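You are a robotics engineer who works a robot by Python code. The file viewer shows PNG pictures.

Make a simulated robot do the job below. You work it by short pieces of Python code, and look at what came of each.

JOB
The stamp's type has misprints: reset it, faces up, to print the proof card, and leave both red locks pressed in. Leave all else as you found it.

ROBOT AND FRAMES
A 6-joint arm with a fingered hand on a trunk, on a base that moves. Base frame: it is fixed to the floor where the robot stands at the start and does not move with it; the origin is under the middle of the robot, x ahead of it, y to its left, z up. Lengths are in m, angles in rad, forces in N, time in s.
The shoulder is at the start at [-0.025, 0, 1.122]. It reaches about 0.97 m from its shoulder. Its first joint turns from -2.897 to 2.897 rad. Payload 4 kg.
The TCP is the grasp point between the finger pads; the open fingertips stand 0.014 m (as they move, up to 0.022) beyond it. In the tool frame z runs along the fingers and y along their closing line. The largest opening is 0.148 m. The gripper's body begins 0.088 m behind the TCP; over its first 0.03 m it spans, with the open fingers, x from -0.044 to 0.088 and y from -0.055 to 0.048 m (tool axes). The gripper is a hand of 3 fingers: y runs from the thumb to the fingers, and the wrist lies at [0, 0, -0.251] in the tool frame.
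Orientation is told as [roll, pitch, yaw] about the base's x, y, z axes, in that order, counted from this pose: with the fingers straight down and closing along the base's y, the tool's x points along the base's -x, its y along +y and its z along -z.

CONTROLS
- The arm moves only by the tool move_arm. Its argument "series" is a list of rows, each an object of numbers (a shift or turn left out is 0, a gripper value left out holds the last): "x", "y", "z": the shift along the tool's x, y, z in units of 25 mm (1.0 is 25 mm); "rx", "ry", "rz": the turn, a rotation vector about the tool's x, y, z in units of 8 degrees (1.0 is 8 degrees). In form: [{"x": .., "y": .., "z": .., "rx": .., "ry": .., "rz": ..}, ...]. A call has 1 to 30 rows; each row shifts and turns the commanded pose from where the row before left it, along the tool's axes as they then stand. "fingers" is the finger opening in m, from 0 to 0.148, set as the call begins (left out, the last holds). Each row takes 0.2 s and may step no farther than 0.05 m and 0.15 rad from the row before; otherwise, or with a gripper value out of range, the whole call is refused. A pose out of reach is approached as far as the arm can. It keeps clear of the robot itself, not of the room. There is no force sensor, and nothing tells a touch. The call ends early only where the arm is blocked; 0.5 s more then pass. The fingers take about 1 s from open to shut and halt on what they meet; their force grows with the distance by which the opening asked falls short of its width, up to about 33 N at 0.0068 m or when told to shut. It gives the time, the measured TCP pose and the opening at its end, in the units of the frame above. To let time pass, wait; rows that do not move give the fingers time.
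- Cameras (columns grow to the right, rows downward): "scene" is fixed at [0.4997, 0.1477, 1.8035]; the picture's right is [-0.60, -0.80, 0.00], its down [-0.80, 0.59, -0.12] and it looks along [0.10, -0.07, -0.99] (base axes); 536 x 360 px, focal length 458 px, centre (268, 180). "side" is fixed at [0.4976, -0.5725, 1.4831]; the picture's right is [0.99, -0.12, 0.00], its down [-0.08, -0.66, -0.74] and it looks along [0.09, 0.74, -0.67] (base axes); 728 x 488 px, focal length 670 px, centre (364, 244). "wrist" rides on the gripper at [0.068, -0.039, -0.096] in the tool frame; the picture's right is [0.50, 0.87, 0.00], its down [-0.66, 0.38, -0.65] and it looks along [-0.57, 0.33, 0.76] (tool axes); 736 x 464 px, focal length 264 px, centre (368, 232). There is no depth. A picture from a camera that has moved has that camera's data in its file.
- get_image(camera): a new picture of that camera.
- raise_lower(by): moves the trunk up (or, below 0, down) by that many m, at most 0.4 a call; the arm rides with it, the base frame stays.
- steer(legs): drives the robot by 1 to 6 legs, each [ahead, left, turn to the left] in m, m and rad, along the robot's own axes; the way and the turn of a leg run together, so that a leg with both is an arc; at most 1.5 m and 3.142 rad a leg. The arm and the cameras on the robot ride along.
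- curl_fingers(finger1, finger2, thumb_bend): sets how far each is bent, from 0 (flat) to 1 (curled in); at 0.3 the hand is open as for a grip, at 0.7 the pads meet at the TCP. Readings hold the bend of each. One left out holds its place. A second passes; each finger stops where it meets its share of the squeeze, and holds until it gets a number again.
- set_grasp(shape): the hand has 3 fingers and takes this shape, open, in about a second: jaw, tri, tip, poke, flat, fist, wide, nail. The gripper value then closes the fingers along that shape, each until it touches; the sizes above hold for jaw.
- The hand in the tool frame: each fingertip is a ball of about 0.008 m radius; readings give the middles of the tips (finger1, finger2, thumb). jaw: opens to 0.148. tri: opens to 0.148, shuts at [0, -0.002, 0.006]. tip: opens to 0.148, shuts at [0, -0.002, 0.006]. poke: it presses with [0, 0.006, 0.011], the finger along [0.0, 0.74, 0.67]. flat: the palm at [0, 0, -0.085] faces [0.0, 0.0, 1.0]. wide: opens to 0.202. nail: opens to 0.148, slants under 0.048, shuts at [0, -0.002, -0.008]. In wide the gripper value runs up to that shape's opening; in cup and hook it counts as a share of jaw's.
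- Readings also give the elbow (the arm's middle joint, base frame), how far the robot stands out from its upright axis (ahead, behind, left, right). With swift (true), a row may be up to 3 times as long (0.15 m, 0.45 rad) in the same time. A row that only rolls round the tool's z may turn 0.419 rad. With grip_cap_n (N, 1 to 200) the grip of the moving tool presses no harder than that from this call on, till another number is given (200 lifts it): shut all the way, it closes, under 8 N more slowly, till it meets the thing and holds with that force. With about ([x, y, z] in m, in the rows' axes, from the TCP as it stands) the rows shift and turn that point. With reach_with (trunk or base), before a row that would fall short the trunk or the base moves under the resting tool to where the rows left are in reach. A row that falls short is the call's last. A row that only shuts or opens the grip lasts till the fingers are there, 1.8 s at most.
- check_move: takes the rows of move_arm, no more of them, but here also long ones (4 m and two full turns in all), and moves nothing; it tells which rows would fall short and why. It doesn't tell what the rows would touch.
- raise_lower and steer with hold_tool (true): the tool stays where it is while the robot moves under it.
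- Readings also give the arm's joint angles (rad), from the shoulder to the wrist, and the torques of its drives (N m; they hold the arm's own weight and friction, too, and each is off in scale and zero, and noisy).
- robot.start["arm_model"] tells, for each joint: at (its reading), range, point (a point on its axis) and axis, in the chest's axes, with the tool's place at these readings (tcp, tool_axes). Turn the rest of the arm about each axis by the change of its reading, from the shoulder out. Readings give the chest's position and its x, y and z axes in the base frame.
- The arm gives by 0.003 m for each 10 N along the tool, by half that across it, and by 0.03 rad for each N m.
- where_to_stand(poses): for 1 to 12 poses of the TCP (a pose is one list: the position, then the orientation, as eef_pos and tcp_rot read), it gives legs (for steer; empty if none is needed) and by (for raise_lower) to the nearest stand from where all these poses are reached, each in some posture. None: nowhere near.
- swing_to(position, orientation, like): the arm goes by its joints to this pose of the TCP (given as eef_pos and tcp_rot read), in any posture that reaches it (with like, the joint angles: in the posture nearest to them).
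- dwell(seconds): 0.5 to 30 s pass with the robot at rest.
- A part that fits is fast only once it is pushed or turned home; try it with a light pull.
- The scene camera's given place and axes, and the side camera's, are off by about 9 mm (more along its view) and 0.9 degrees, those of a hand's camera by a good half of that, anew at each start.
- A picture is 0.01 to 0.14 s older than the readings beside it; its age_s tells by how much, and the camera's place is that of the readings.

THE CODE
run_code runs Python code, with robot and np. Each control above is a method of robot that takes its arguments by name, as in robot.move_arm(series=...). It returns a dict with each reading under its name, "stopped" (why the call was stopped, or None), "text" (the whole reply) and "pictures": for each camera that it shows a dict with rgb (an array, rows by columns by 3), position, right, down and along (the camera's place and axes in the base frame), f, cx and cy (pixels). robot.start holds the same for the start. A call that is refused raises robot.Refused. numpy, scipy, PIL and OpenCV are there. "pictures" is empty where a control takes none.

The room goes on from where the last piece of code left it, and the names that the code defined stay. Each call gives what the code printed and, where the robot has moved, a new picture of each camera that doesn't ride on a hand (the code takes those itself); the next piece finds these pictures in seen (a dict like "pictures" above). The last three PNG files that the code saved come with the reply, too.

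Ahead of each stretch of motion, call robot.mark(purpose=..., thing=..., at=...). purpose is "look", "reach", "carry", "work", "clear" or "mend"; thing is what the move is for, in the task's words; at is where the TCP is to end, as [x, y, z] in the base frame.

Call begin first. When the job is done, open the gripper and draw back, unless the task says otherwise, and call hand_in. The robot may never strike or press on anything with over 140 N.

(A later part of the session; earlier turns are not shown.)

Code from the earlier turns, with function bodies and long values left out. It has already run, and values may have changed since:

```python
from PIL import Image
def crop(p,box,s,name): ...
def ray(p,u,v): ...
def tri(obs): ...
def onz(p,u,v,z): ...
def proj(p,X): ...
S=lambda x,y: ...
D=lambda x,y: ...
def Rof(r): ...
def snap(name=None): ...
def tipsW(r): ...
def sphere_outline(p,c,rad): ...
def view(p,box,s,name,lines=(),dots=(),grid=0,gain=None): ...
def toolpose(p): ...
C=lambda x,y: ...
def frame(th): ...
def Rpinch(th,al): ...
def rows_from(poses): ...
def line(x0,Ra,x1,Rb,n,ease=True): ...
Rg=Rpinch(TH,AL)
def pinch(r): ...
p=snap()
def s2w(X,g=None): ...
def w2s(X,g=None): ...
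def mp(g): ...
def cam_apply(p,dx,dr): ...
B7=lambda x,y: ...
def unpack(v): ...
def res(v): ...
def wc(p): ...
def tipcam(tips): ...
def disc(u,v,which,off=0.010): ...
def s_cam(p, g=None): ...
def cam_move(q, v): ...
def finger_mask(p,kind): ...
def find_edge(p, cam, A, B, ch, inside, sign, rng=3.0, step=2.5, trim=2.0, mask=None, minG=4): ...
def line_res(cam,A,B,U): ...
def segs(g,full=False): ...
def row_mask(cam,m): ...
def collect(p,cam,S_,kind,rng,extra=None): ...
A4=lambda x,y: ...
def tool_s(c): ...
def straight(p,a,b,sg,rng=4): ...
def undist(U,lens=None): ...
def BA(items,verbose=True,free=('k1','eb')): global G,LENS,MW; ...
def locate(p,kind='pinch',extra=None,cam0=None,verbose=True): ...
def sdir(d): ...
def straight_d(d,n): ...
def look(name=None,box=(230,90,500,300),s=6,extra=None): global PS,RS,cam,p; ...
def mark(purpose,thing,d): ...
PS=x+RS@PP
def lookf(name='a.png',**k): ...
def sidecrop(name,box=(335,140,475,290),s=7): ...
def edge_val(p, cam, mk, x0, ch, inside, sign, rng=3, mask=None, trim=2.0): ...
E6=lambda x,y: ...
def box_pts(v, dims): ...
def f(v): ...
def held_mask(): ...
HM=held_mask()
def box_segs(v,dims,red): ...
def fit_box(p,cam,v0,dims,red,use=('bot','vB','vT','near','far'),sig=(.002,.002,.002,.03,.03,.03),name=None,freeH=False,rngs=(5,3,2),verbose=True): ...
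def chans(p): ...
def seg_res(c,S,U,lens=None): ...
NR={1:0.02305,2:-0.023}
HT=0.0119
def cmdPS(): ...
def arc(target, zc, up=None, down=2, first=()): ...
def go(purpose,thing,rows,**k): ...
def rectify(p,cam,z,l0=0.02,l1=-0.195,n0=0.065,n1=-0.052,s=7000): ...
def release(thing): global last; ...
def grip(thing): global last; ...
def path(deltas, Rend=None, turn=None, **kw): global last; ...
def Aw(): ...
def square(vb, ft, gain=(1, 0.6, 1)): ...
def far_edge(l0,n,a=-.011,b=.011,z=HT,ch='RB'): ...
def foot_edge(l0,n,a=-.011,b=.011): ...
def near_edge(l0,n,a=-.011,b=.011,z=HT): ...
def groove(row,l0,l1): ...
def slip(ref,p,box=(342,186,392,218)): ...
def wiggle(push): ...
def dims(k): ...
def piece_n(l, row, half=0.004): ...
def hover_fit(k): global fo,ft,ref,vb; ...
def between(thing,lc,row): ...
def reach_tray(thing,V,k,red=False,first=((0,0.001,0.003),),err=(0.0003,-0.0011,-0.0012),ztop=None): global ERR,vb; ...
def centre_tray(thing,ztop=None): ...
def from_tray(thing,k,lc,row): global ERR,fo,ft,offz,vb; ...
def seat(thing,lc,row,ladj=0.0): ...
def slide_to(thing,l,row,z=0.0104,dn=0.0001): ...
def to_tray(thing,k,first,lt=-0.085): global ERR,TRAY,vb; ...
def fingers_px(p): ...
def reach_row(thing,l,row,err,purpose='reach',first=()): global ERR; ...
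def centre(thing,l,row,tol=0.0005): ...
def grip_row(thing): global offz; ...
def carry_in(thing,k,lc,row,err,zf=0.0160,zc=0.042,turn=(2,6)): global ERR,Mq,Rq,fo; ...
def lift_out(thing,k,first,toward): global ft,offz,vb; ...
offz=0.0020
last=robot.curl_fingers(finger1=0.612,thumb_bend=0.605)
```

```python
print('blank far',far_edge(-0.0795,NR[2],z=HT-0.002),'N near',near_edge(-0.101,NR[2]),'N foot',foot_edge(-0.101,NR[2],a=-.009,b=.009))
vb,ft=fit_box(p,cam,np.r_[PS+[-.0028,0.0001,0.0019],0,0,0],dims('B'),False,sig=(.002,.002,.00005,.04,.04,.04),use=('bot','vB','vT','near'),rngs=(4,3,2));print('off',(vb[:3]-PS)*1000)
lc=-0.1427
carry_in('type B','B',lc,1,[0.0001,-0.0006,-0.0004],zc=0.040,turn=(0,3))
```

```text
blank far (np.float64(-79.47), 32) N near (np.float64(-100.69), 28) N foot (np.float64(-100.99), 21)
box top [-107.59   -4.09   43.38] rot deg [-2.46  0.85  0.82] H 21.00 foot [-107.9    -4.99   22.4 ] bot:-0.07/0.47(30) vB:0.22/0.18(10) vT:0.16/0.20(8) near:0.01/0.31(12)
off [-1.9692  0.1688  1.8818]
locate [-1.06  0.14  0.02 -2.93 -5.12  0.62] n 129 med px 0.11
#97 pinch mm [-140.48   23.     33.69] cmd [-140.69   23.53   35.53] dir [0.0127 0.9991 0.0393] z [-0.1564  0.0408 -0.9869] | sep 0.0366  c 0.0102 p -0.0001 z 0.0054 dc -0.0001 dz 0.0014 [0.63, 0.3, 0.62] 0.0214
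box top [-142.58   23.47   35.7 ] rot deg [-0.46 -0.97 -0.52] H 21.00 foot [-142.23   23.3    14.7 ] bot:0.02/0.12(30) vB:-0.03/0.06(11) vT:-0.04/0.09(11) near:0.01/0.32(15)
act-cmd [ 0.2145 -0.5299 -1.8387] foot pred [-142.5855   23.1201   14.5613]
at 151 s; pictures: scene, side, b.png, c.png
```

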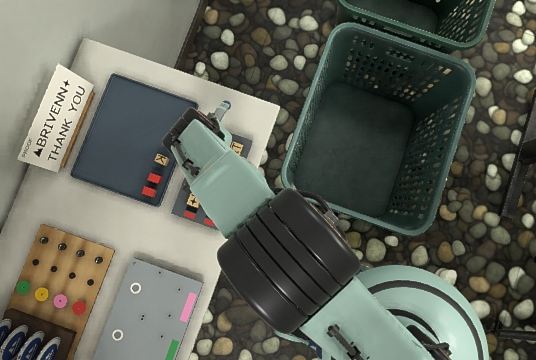

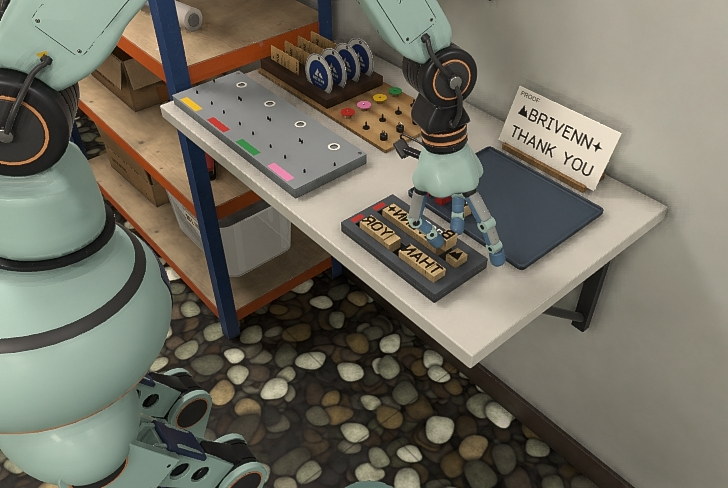

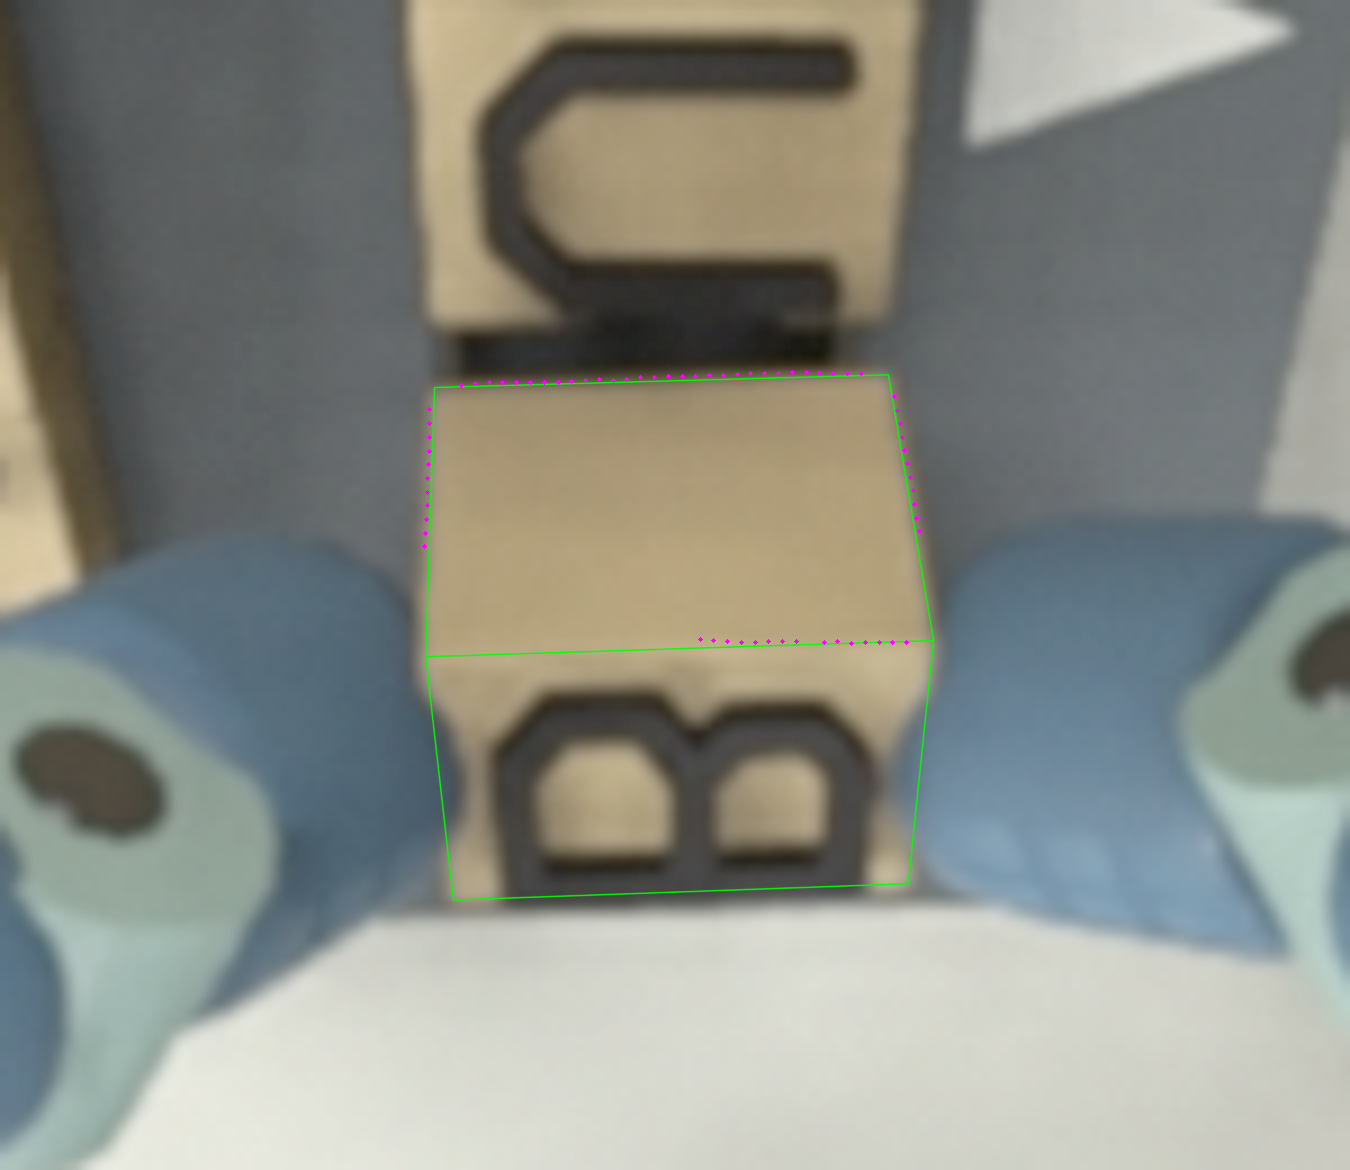

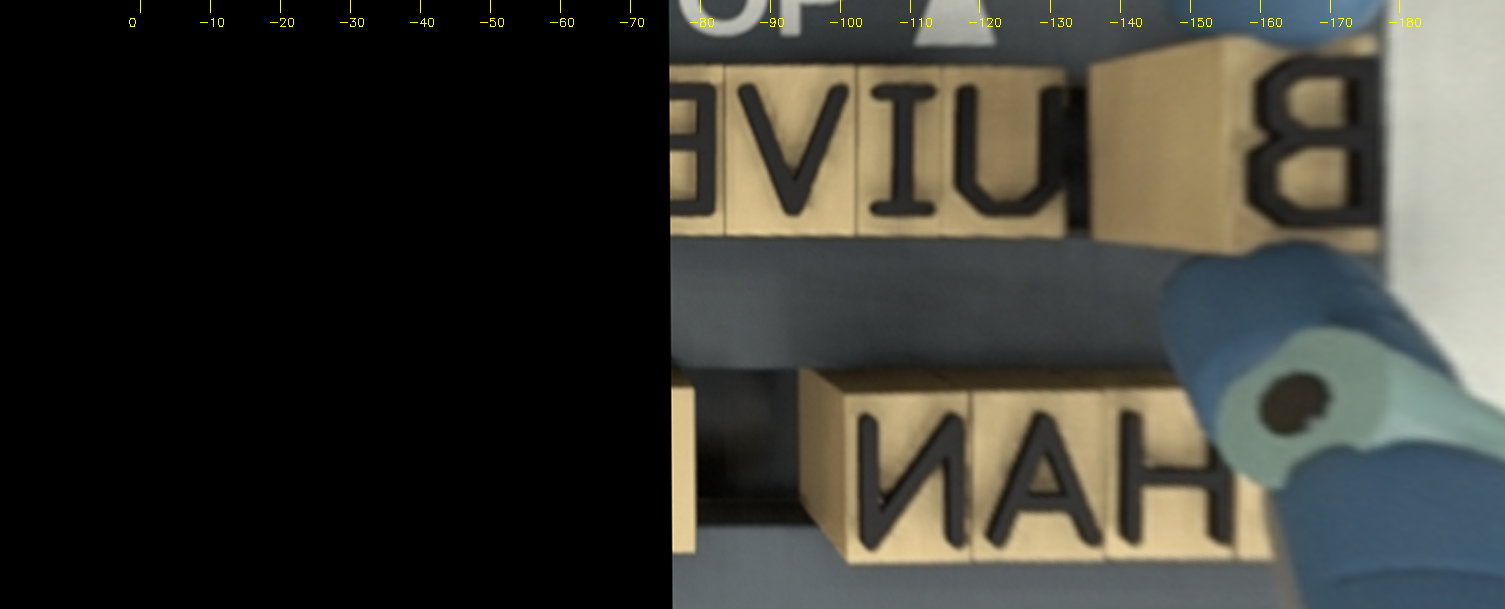

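```python
between('type B',lc,1)
```

```text
d [ -0.2938  -0.2602 -12.4309]
locate [-0.58 -0.02  0.53  0.83 -0.47 -1.08] n 175 med px 0.07
#98 pinch mm [-141.23   22.78   22.26] cmd [-140.98   23.27   23.1 ] dir [0.0144 0.999  0.0427] z [-0.1617  0.0445 -0.9858] | sep 0.0366  c 0.0102 p -0.0001 z 0.0054 dc -0.0001 dz 0.0014 [0.63, 0.3, 0.62] 0.0214
act-cmd [-0.2408 -0.4964 -0.8424] foot pred [-143.1553   22.9835    3.1963]
slip px [0.   0.08] deg -0.02 cc 0.988
at 153 s; pictures: scene, side, a.png
```

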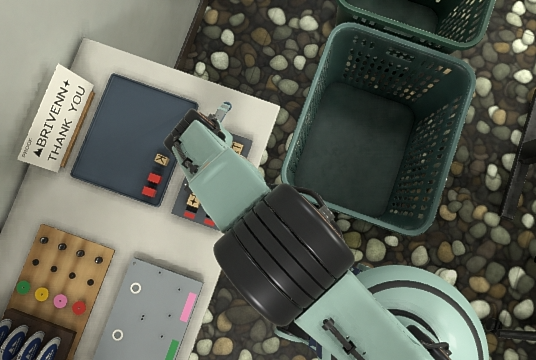

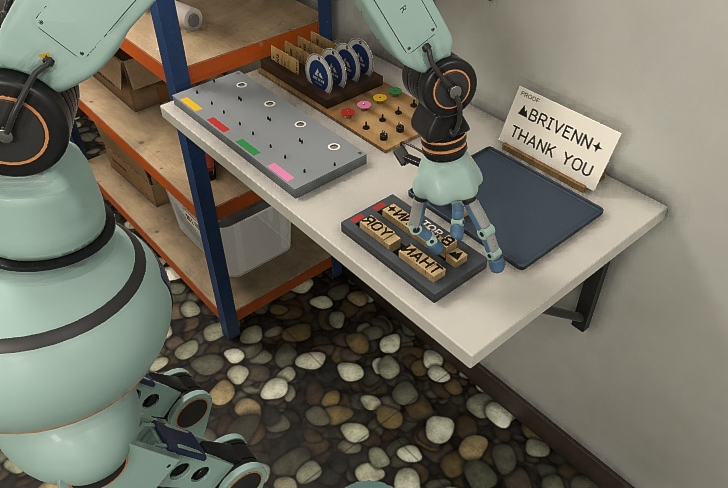

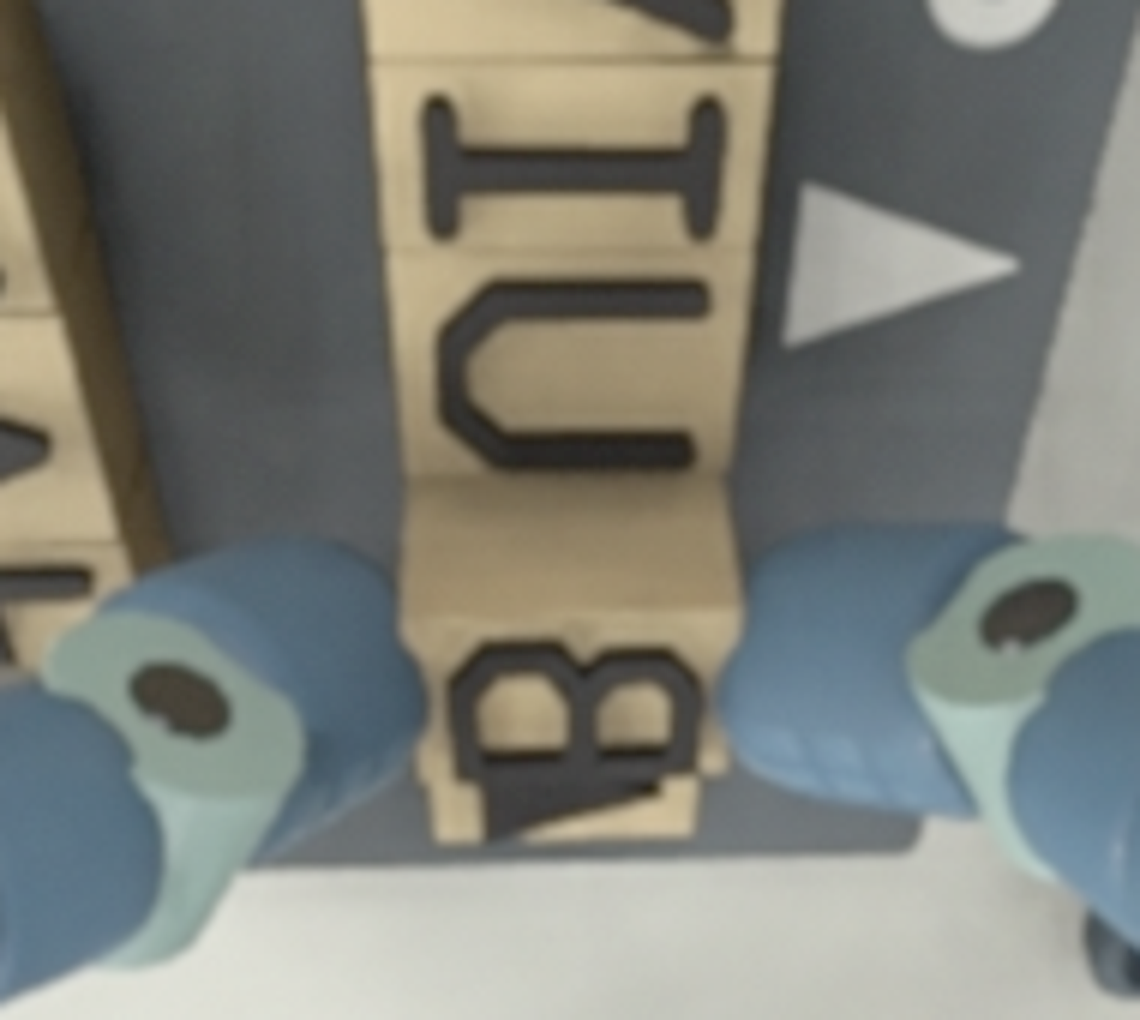

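```python
seat('type B',-0.14315,1,ladj=-0.0016)
```

```text
d [ -1.5974   0.0665 -12.1963]
locate [-0.29 -0.67  0.3   1.76 -0.27 -0.64] n 168 med px 0.06
#99 pinch mm [-142.12   22.48    9.84] cmd [-142.58   23.34   10.9 ] dir [0.0147 0.999  0.043 ] z [-0.1619  0.0448 -0.9858] | sep 0.0366  c 0.0102 p -0.0001 z 0.0054 dc -0.0001 dz 0.0014 [0.63, 0.3, 0.62] 0.0214
act-cmd [ 0.4625 -0.8637 -1.0625] foot pred [-144.0493   22.6828   -9.2201]
slip px [0.03 0.49] deg 0.31 cc 0.837
locate [-0.3  -0.79  0.26  2.05 -0.41 -0.75] n 168 med px 0.07
#100 pinch mm [-142.05   22.29    9.88] cmd [-142.58   23.34   10.9 ] dir [0.0146 0.999  0.0432] z [-0.1617  0.045  -0.9858] | sep 0.0432  c 0.0128 p 0.0005 z 0.0061 dc 0.0018 dz 0.0004 [0.6, 0.3, 0.62] 0.0283
at 155 s; pictures: scene, side, a.png, c.png
```

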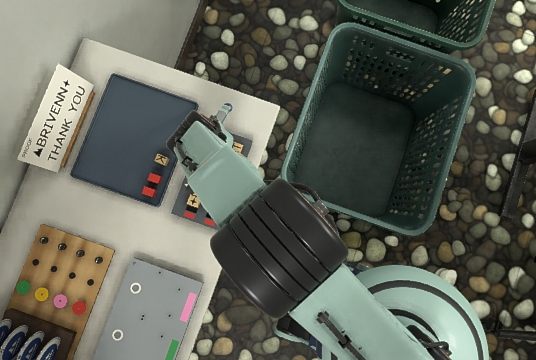

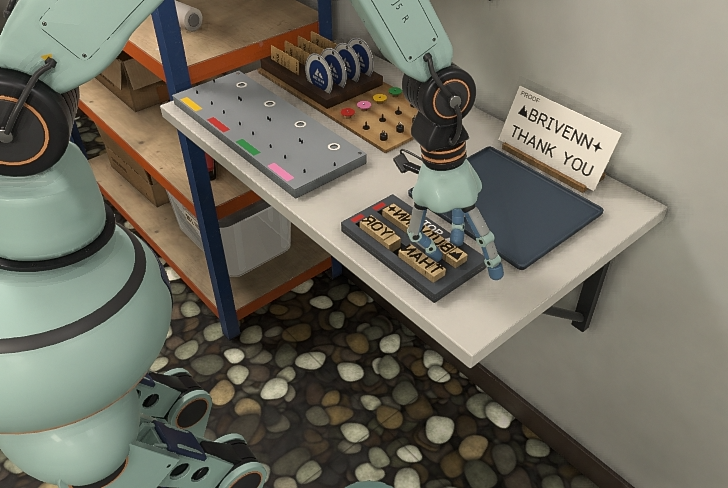

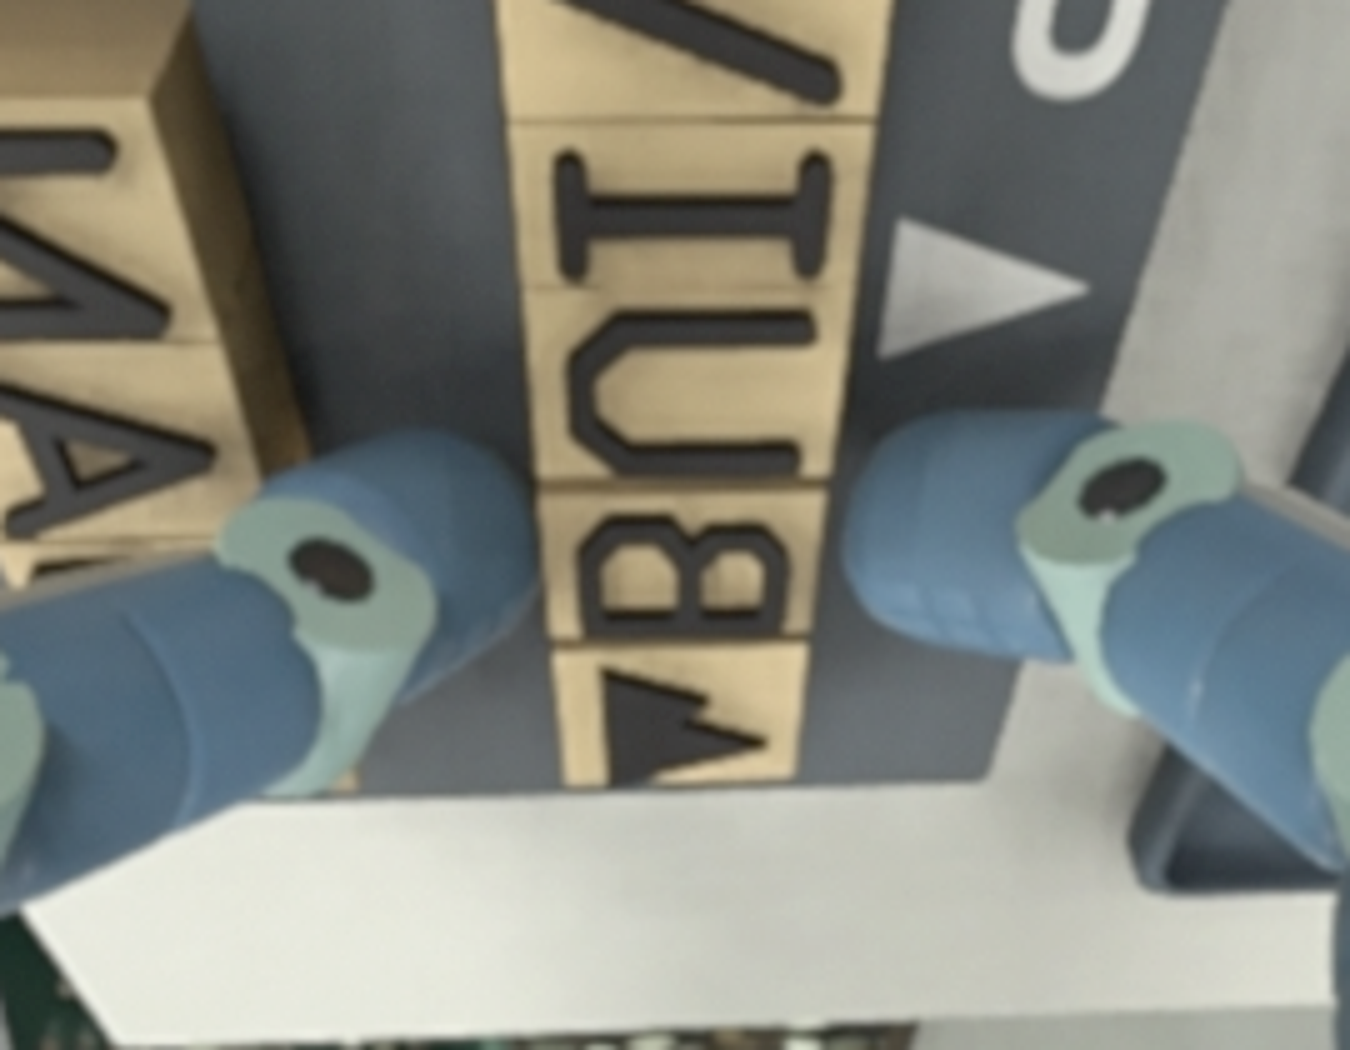

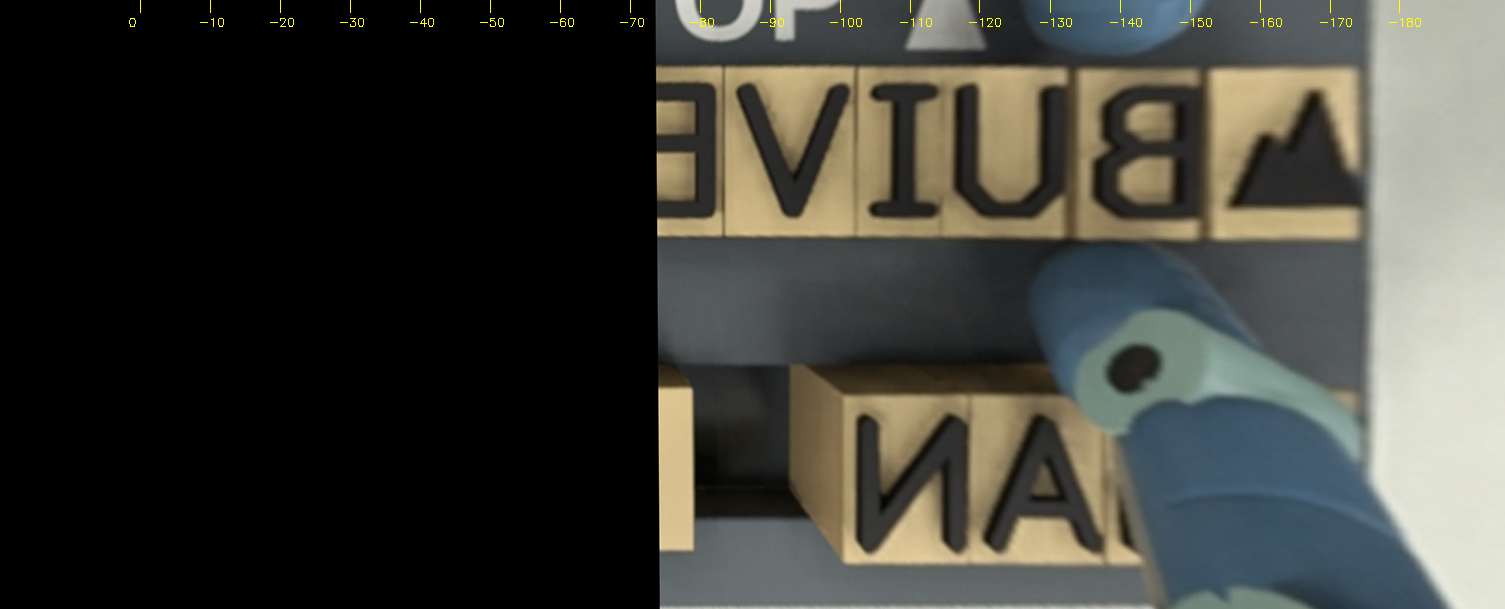

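```python
d=np.array([-0.1220,0.0233,0.0107])-cmdPS()
go('reach','type U',[np.array([0,0,0.004]),d*[0.45,1,0]+[0,0,0.006],d*[0.95,1,0.5]+[0,0,0.004],d],Rend=Rg,turn=(0,2))
look(extra=HM);print((PS-cmdPS())*1000,fingers_px(p),piece_n(-0.1234,1))
view(p,(230,90,500,300),5,'a.png',gain=0.8)
Image.fromarray(rectify(p,cam,HT,n0=0.045,n1=-0.042)).save('c.png')
```

```text
locate [ 0.11 -1.37  1.28  1.41 -0.38 -0.04] n 141 med px 0.07
#101 pinch mm [-120.95   22.95    9.62] cmd [-122.    23.3   10.7] dir [-0.0026  1.      0.0043] z [-0.1754  0.0037 -0.9845] | sep 0.0449  c 0.0126 p 0.0001 z 0.0059 dc -0.0004 dz 0.0009 [0.6, 0.3, 0.61] 0.0303
piece n (np.float64(11.24), 8) (np.float64(35.43), 8)
[ 1.0508 -0.3464 -1.0836] [289.4 200.9 454.4 187.7] 0.023335
at 156 s; pictures: scene, side, a.png, c.png
```

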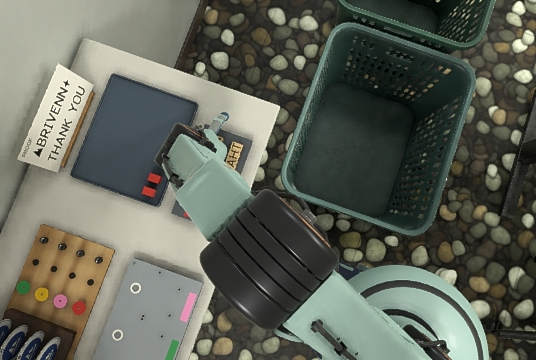

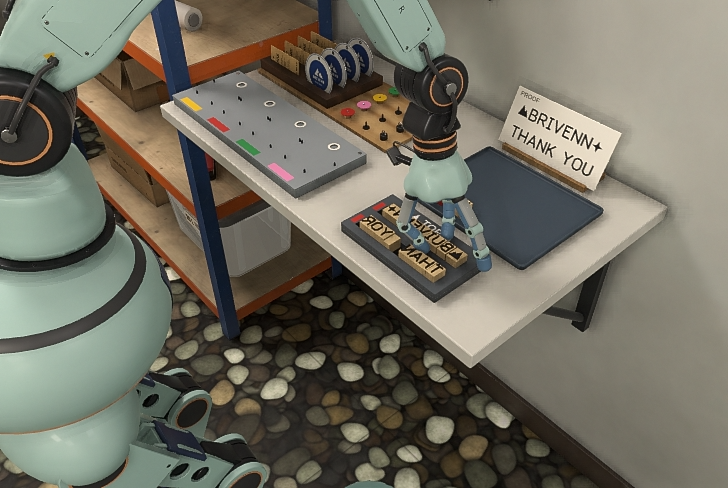

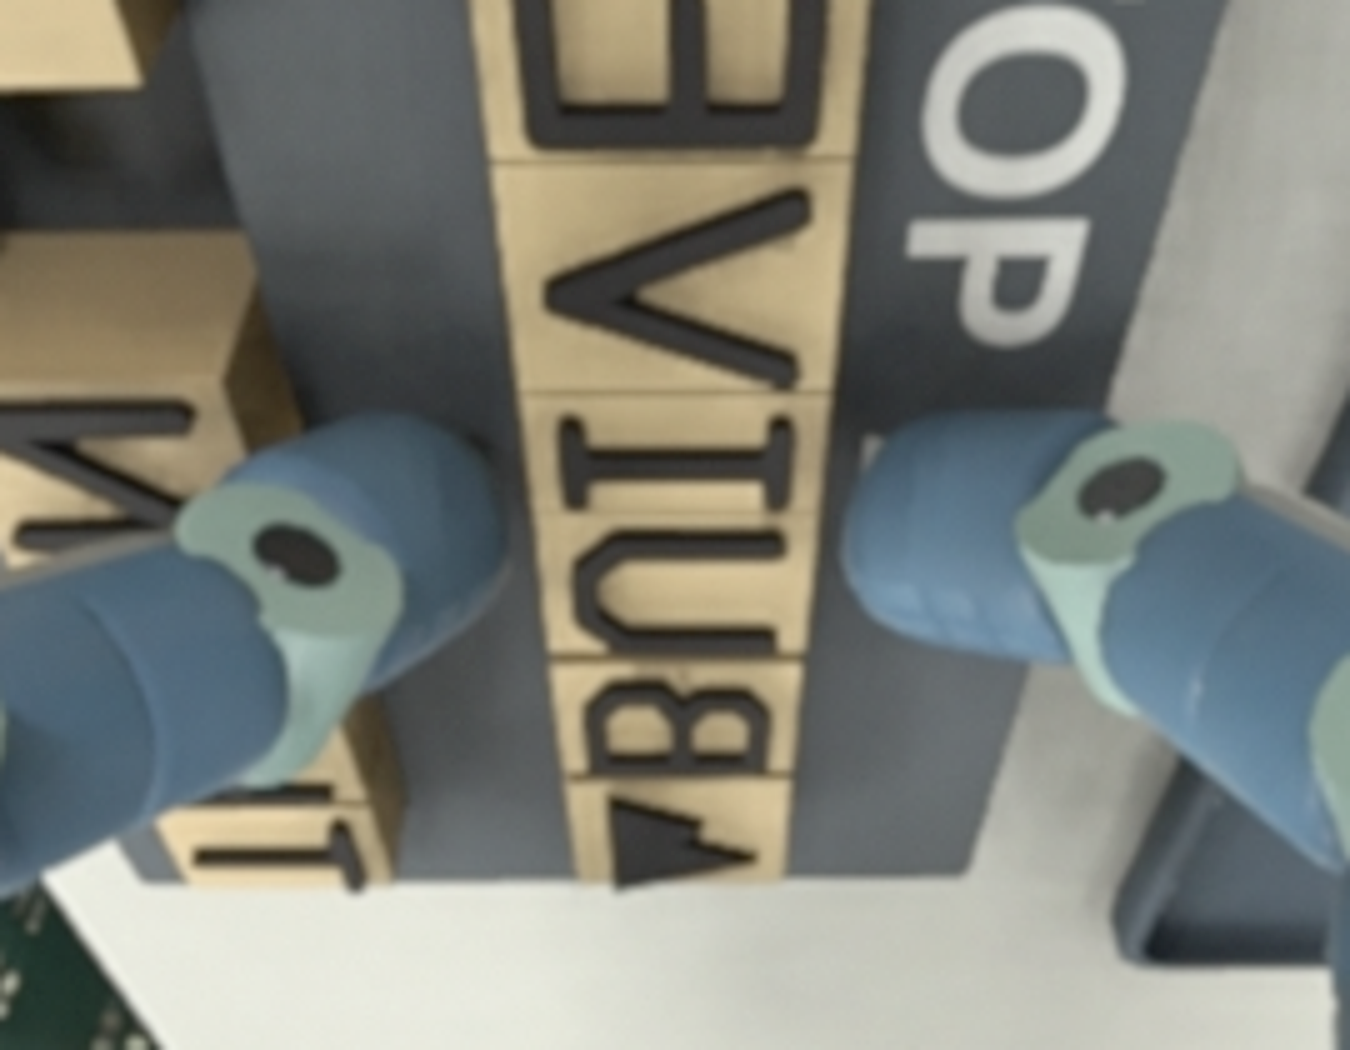

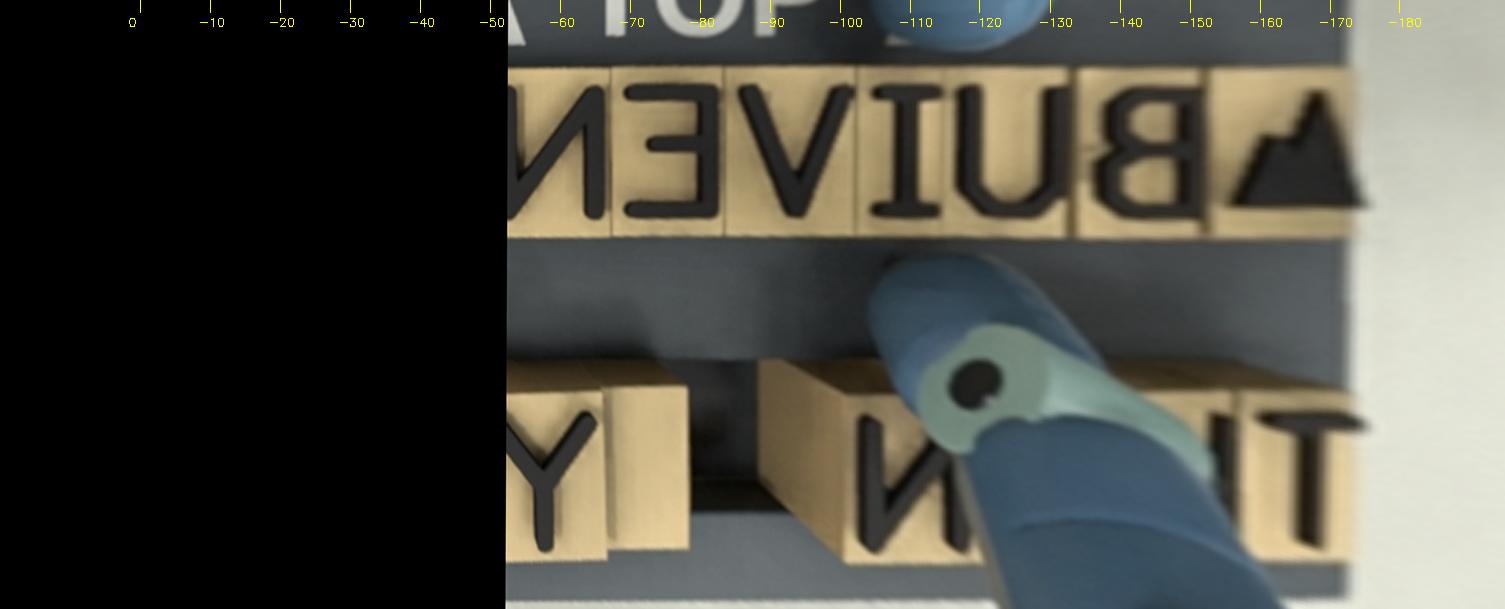

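```python
grip_row('type U');print(last['gripper_width'],offz,last['fingertips'])
Image.fromarray(rectify(p,cam,HT,n0=0.045,n1=-0.042)).save('c.png')
```

```text
locate [ 0.69  0.3  -0.29  3.4  -0.26  0.45] n 138 med px 0.06
#102 pinch mm [-120.8    23.72    9.44] cmd [-122.    23.3   10.7] dir [-0.0022  1.      0.0065] z [-0.1754  0.006  -0.9845] | sep 0.0371  c 0.0104 p -0.0035 z 0.0042 dc -0.0045 dz -0.0007 [0.65, 0.3, 0.59] 0.0218
[287.2 203.8 435.8 195.1]
Traceback (most recent call last):
  File "code104", line 1, in <module>
    grip_row('type U');print(last['gripper_width'],offz,last['fingertips'])
    ~~~~~~~~^^^^^^^^^^
  File "code62", line 6, in grip_row
    assert 0.019<last['gripper_width']<0.0228 and f[0]>299.5 and f[2]<445,'doubtful grip'
           ^^^^^^^^^^^^^^^^^^^^^^^^^^^^^^^^^^^^^^^^^^^^^^^^^^^^^^^^^^^^^^
AssertionError: doubtful grip
at 157 s; pictures: scene, side, a.png
```

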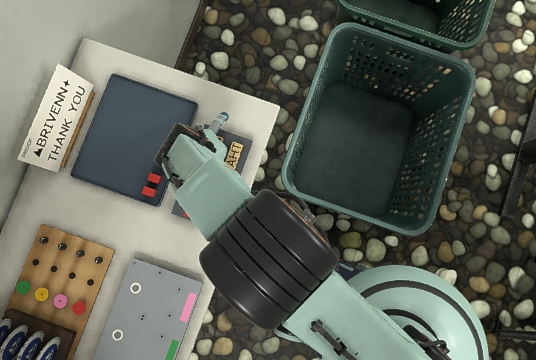

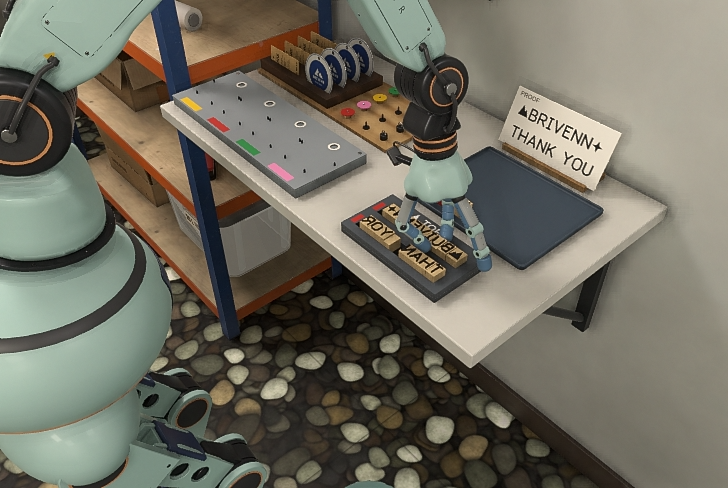

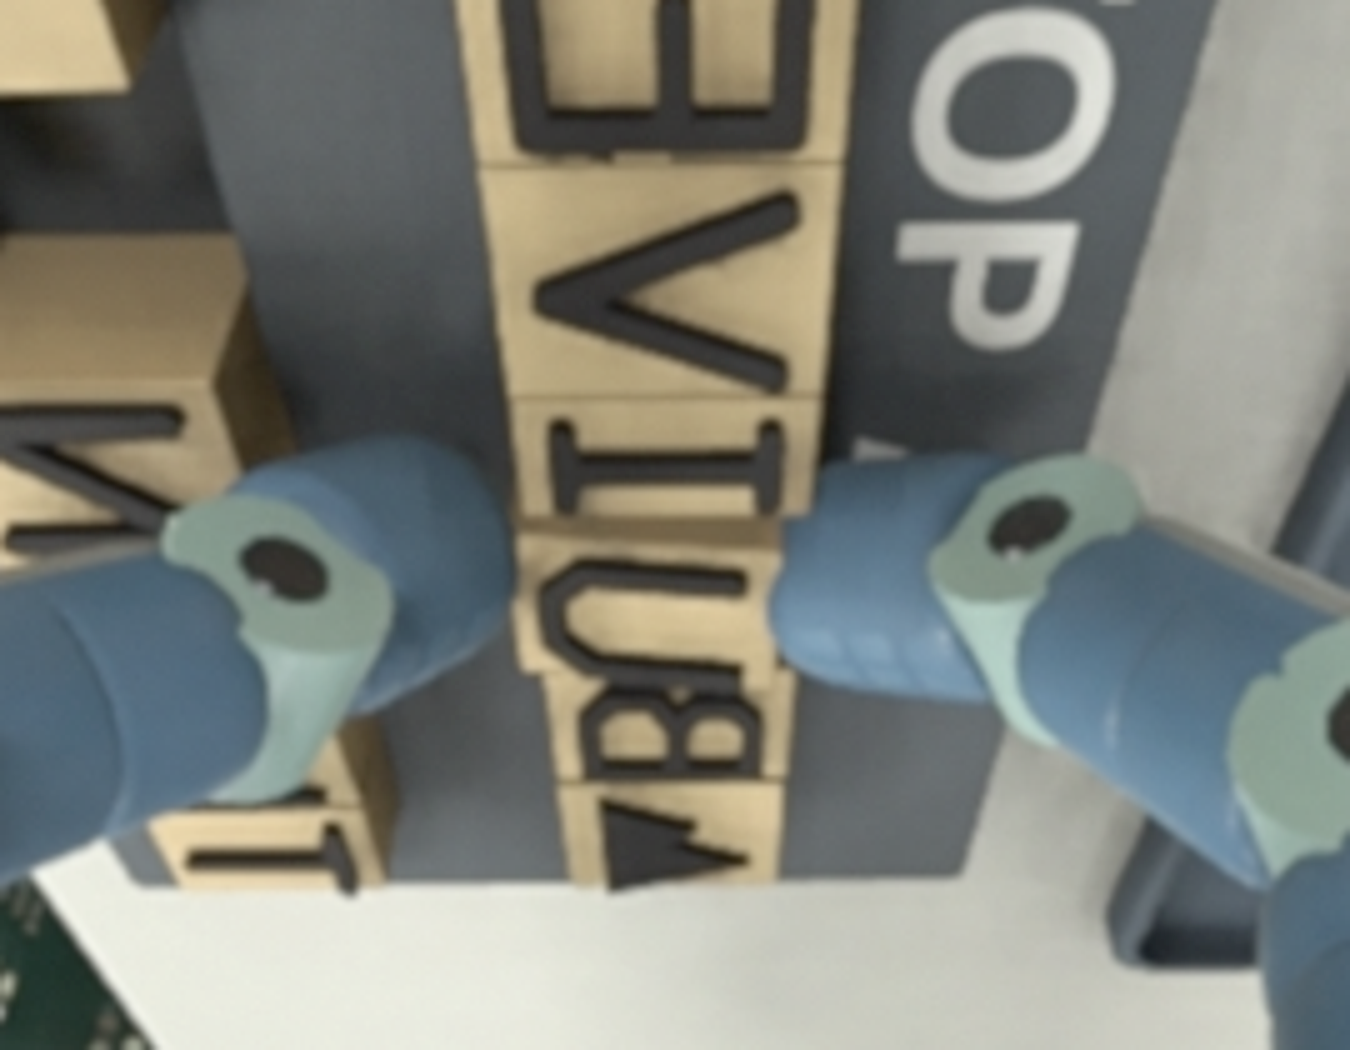

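```python
mark('mend','type U',np.zeros(3));last=robot.curl_fingers(finger1=0.605,thumb_bend=0.612)
look(extra=HM);print((PS-cmdPS())*1000,fingers_px(p),last['fingertips'])
view(p,(230,90,500,300),5,'a.png',gain=0.8)
Image.fromarray(rectify(p,cam,HT,n0=0.045,n1=-0.042)).save('c.png')
sidecrop('b.png',box=(370,190,480,290),s=10)
```

```text
locate [-0.48 -0.67 -0.25  1.95 -0.83 -2.01] n 142 med px 0.07
#103 pinch mm [-120.83   22.58    9.14] cmd [-122.    23.3   10.7] dir [-0.0029  1.      0.0037] z [-0.175   0.0031 -0.9846] | sep 0.0457  c 0.0135 p 0.0011 z 0.0044 dc 0.0015 dz 0.0012 [0.6, 0.3, 0.58] 0.0314
[ 1.1668 -0.7212 -1.5599] [283.1 201.7 459.4 185.4] [[0.0243, 0.0136, 0.005], [-0.0717, 0.0404, 0.0058], [0.0002, -0.0252, 0.0038]]
at 159 s; pictures: scene, side, a.png, c.png, b.png
```

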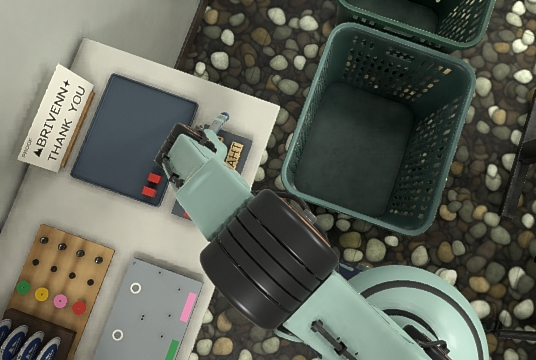

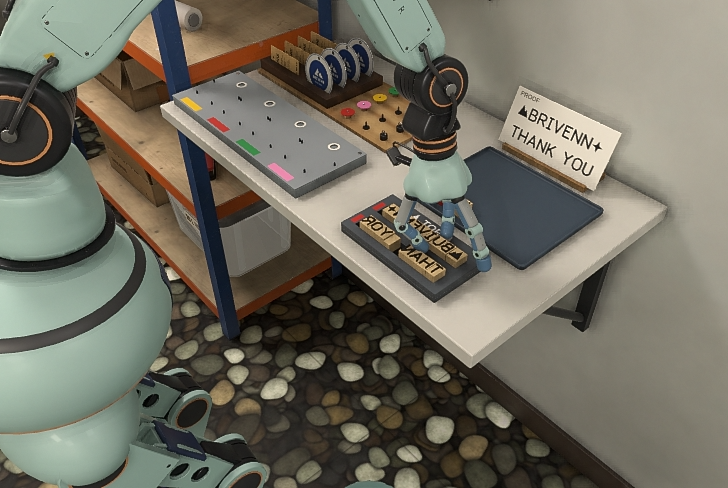

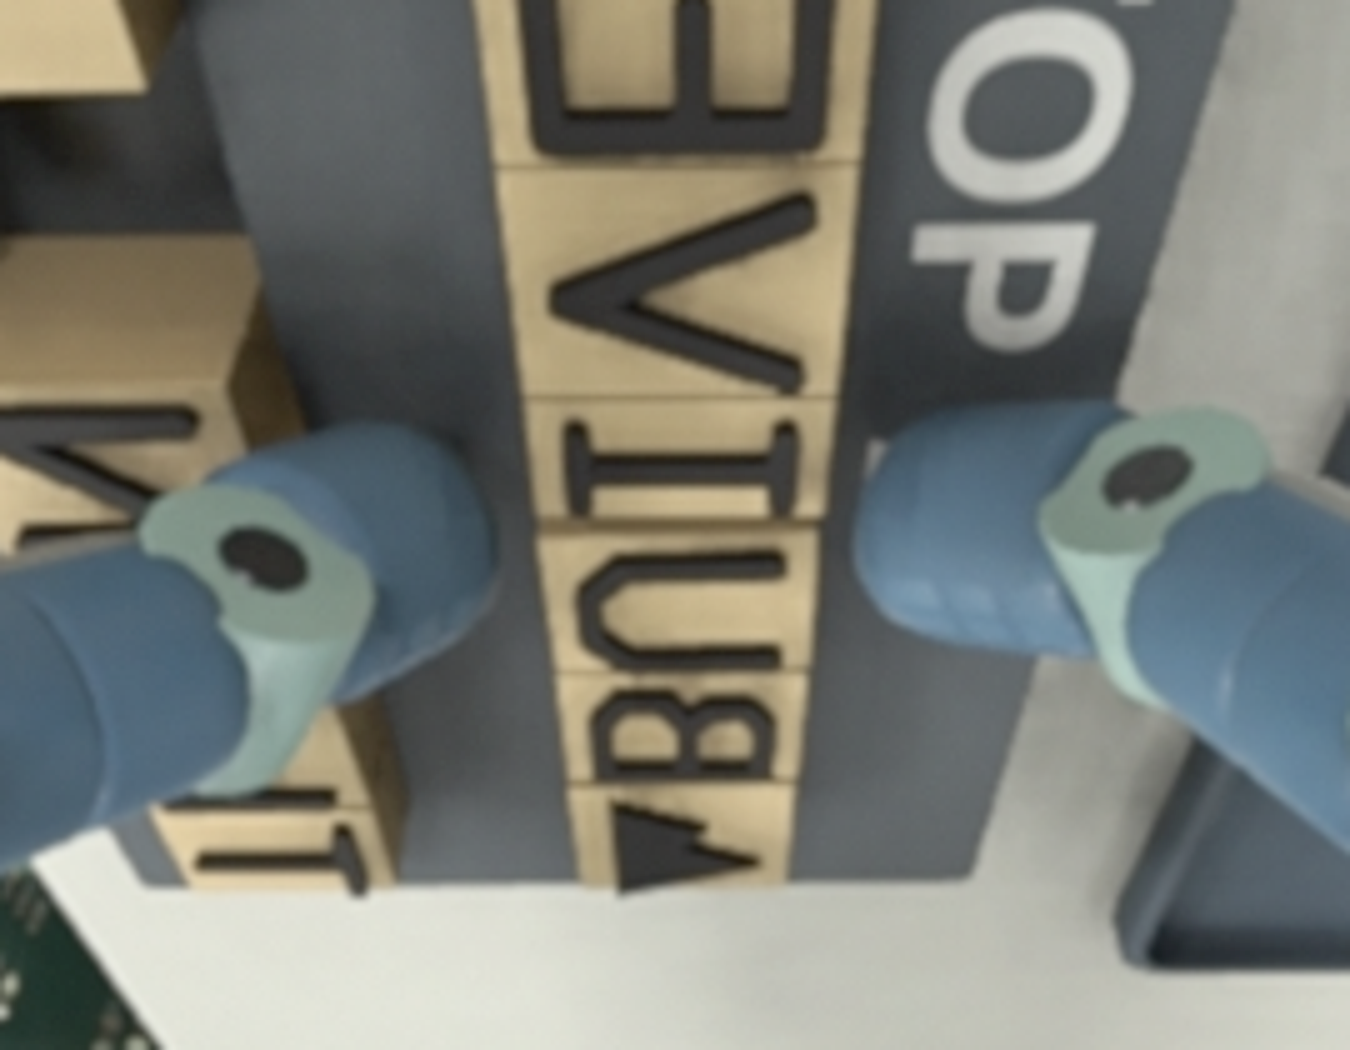

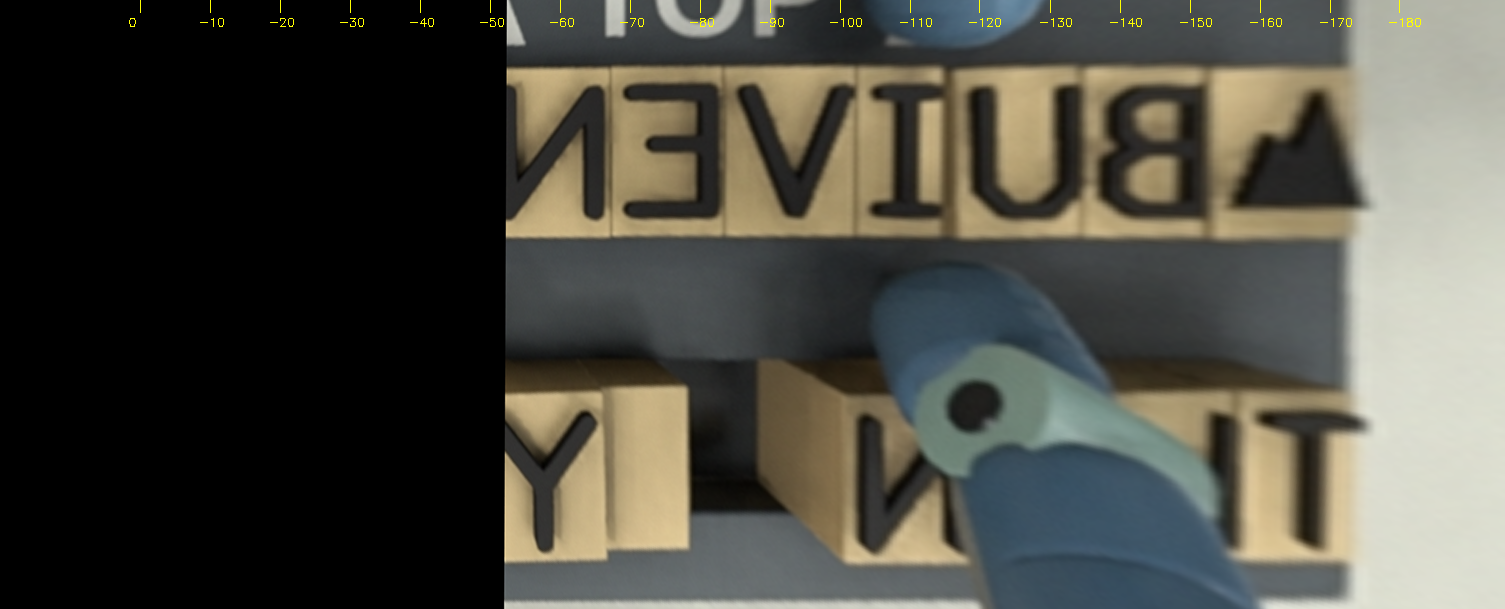

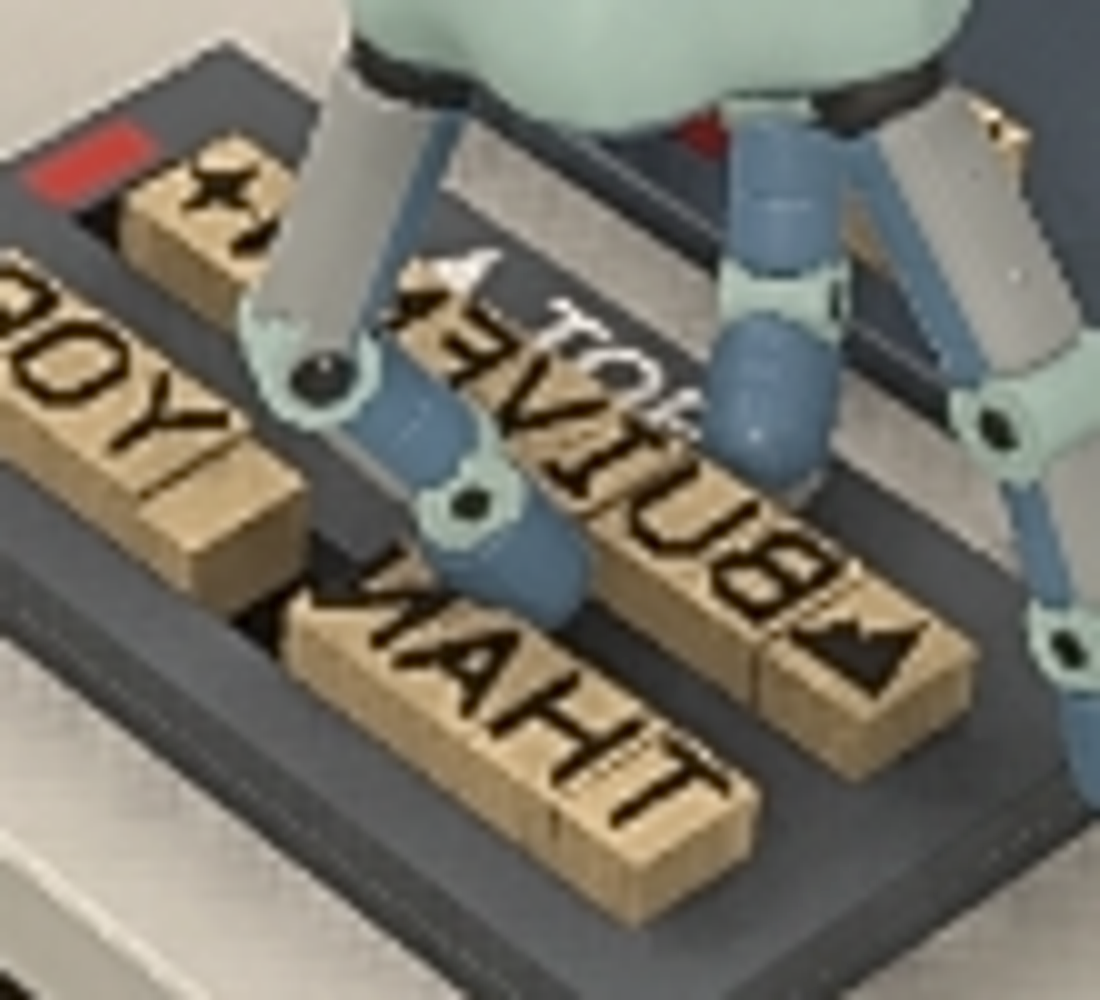

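```python
go('mend','type U',[np.array([-0.0015,0,0.0035]),np.array([-0.0030,0.0,0.0007])])
look(extra=HM);print((PS-cmdPS())*1000,fingers_px(p),last['fingertips'],piece_n(-0.1257,1))
view(p,(230,90,500,300),5,'a.png',gain=0.8)
```

```text
locate [-0.96  0.16  0.69  1.12 -0.19 -1.46] n 132 med px 0.05
#104 pinch mm [-124.27   22.69    9.8 ] cmd [-125.    23.3   11.4] dir [-0.0032  1.      0.003 ] z [-0.1752  0.0024 -0.9845] | sep 0.0438  c 0.0130 p 0.0008 z 0.0060 dc 0.0011 dz 0.0003 [0.6, 0.3, 0.61] 0.0297
piece n (np.float64(11.2), 8) (np.float64(35.44), 8)
[ 0.7328 -0.6069 -1.6021] [291.5 202.3 456.4 186.5] [[0.0231, 0.0129, 0.0062], [-0.0717, 0.0404, 0.0058], [0.0002, -0.0245, 0.0059]] 0.02332
at 159 s; pictures: scene, side, a.png
```

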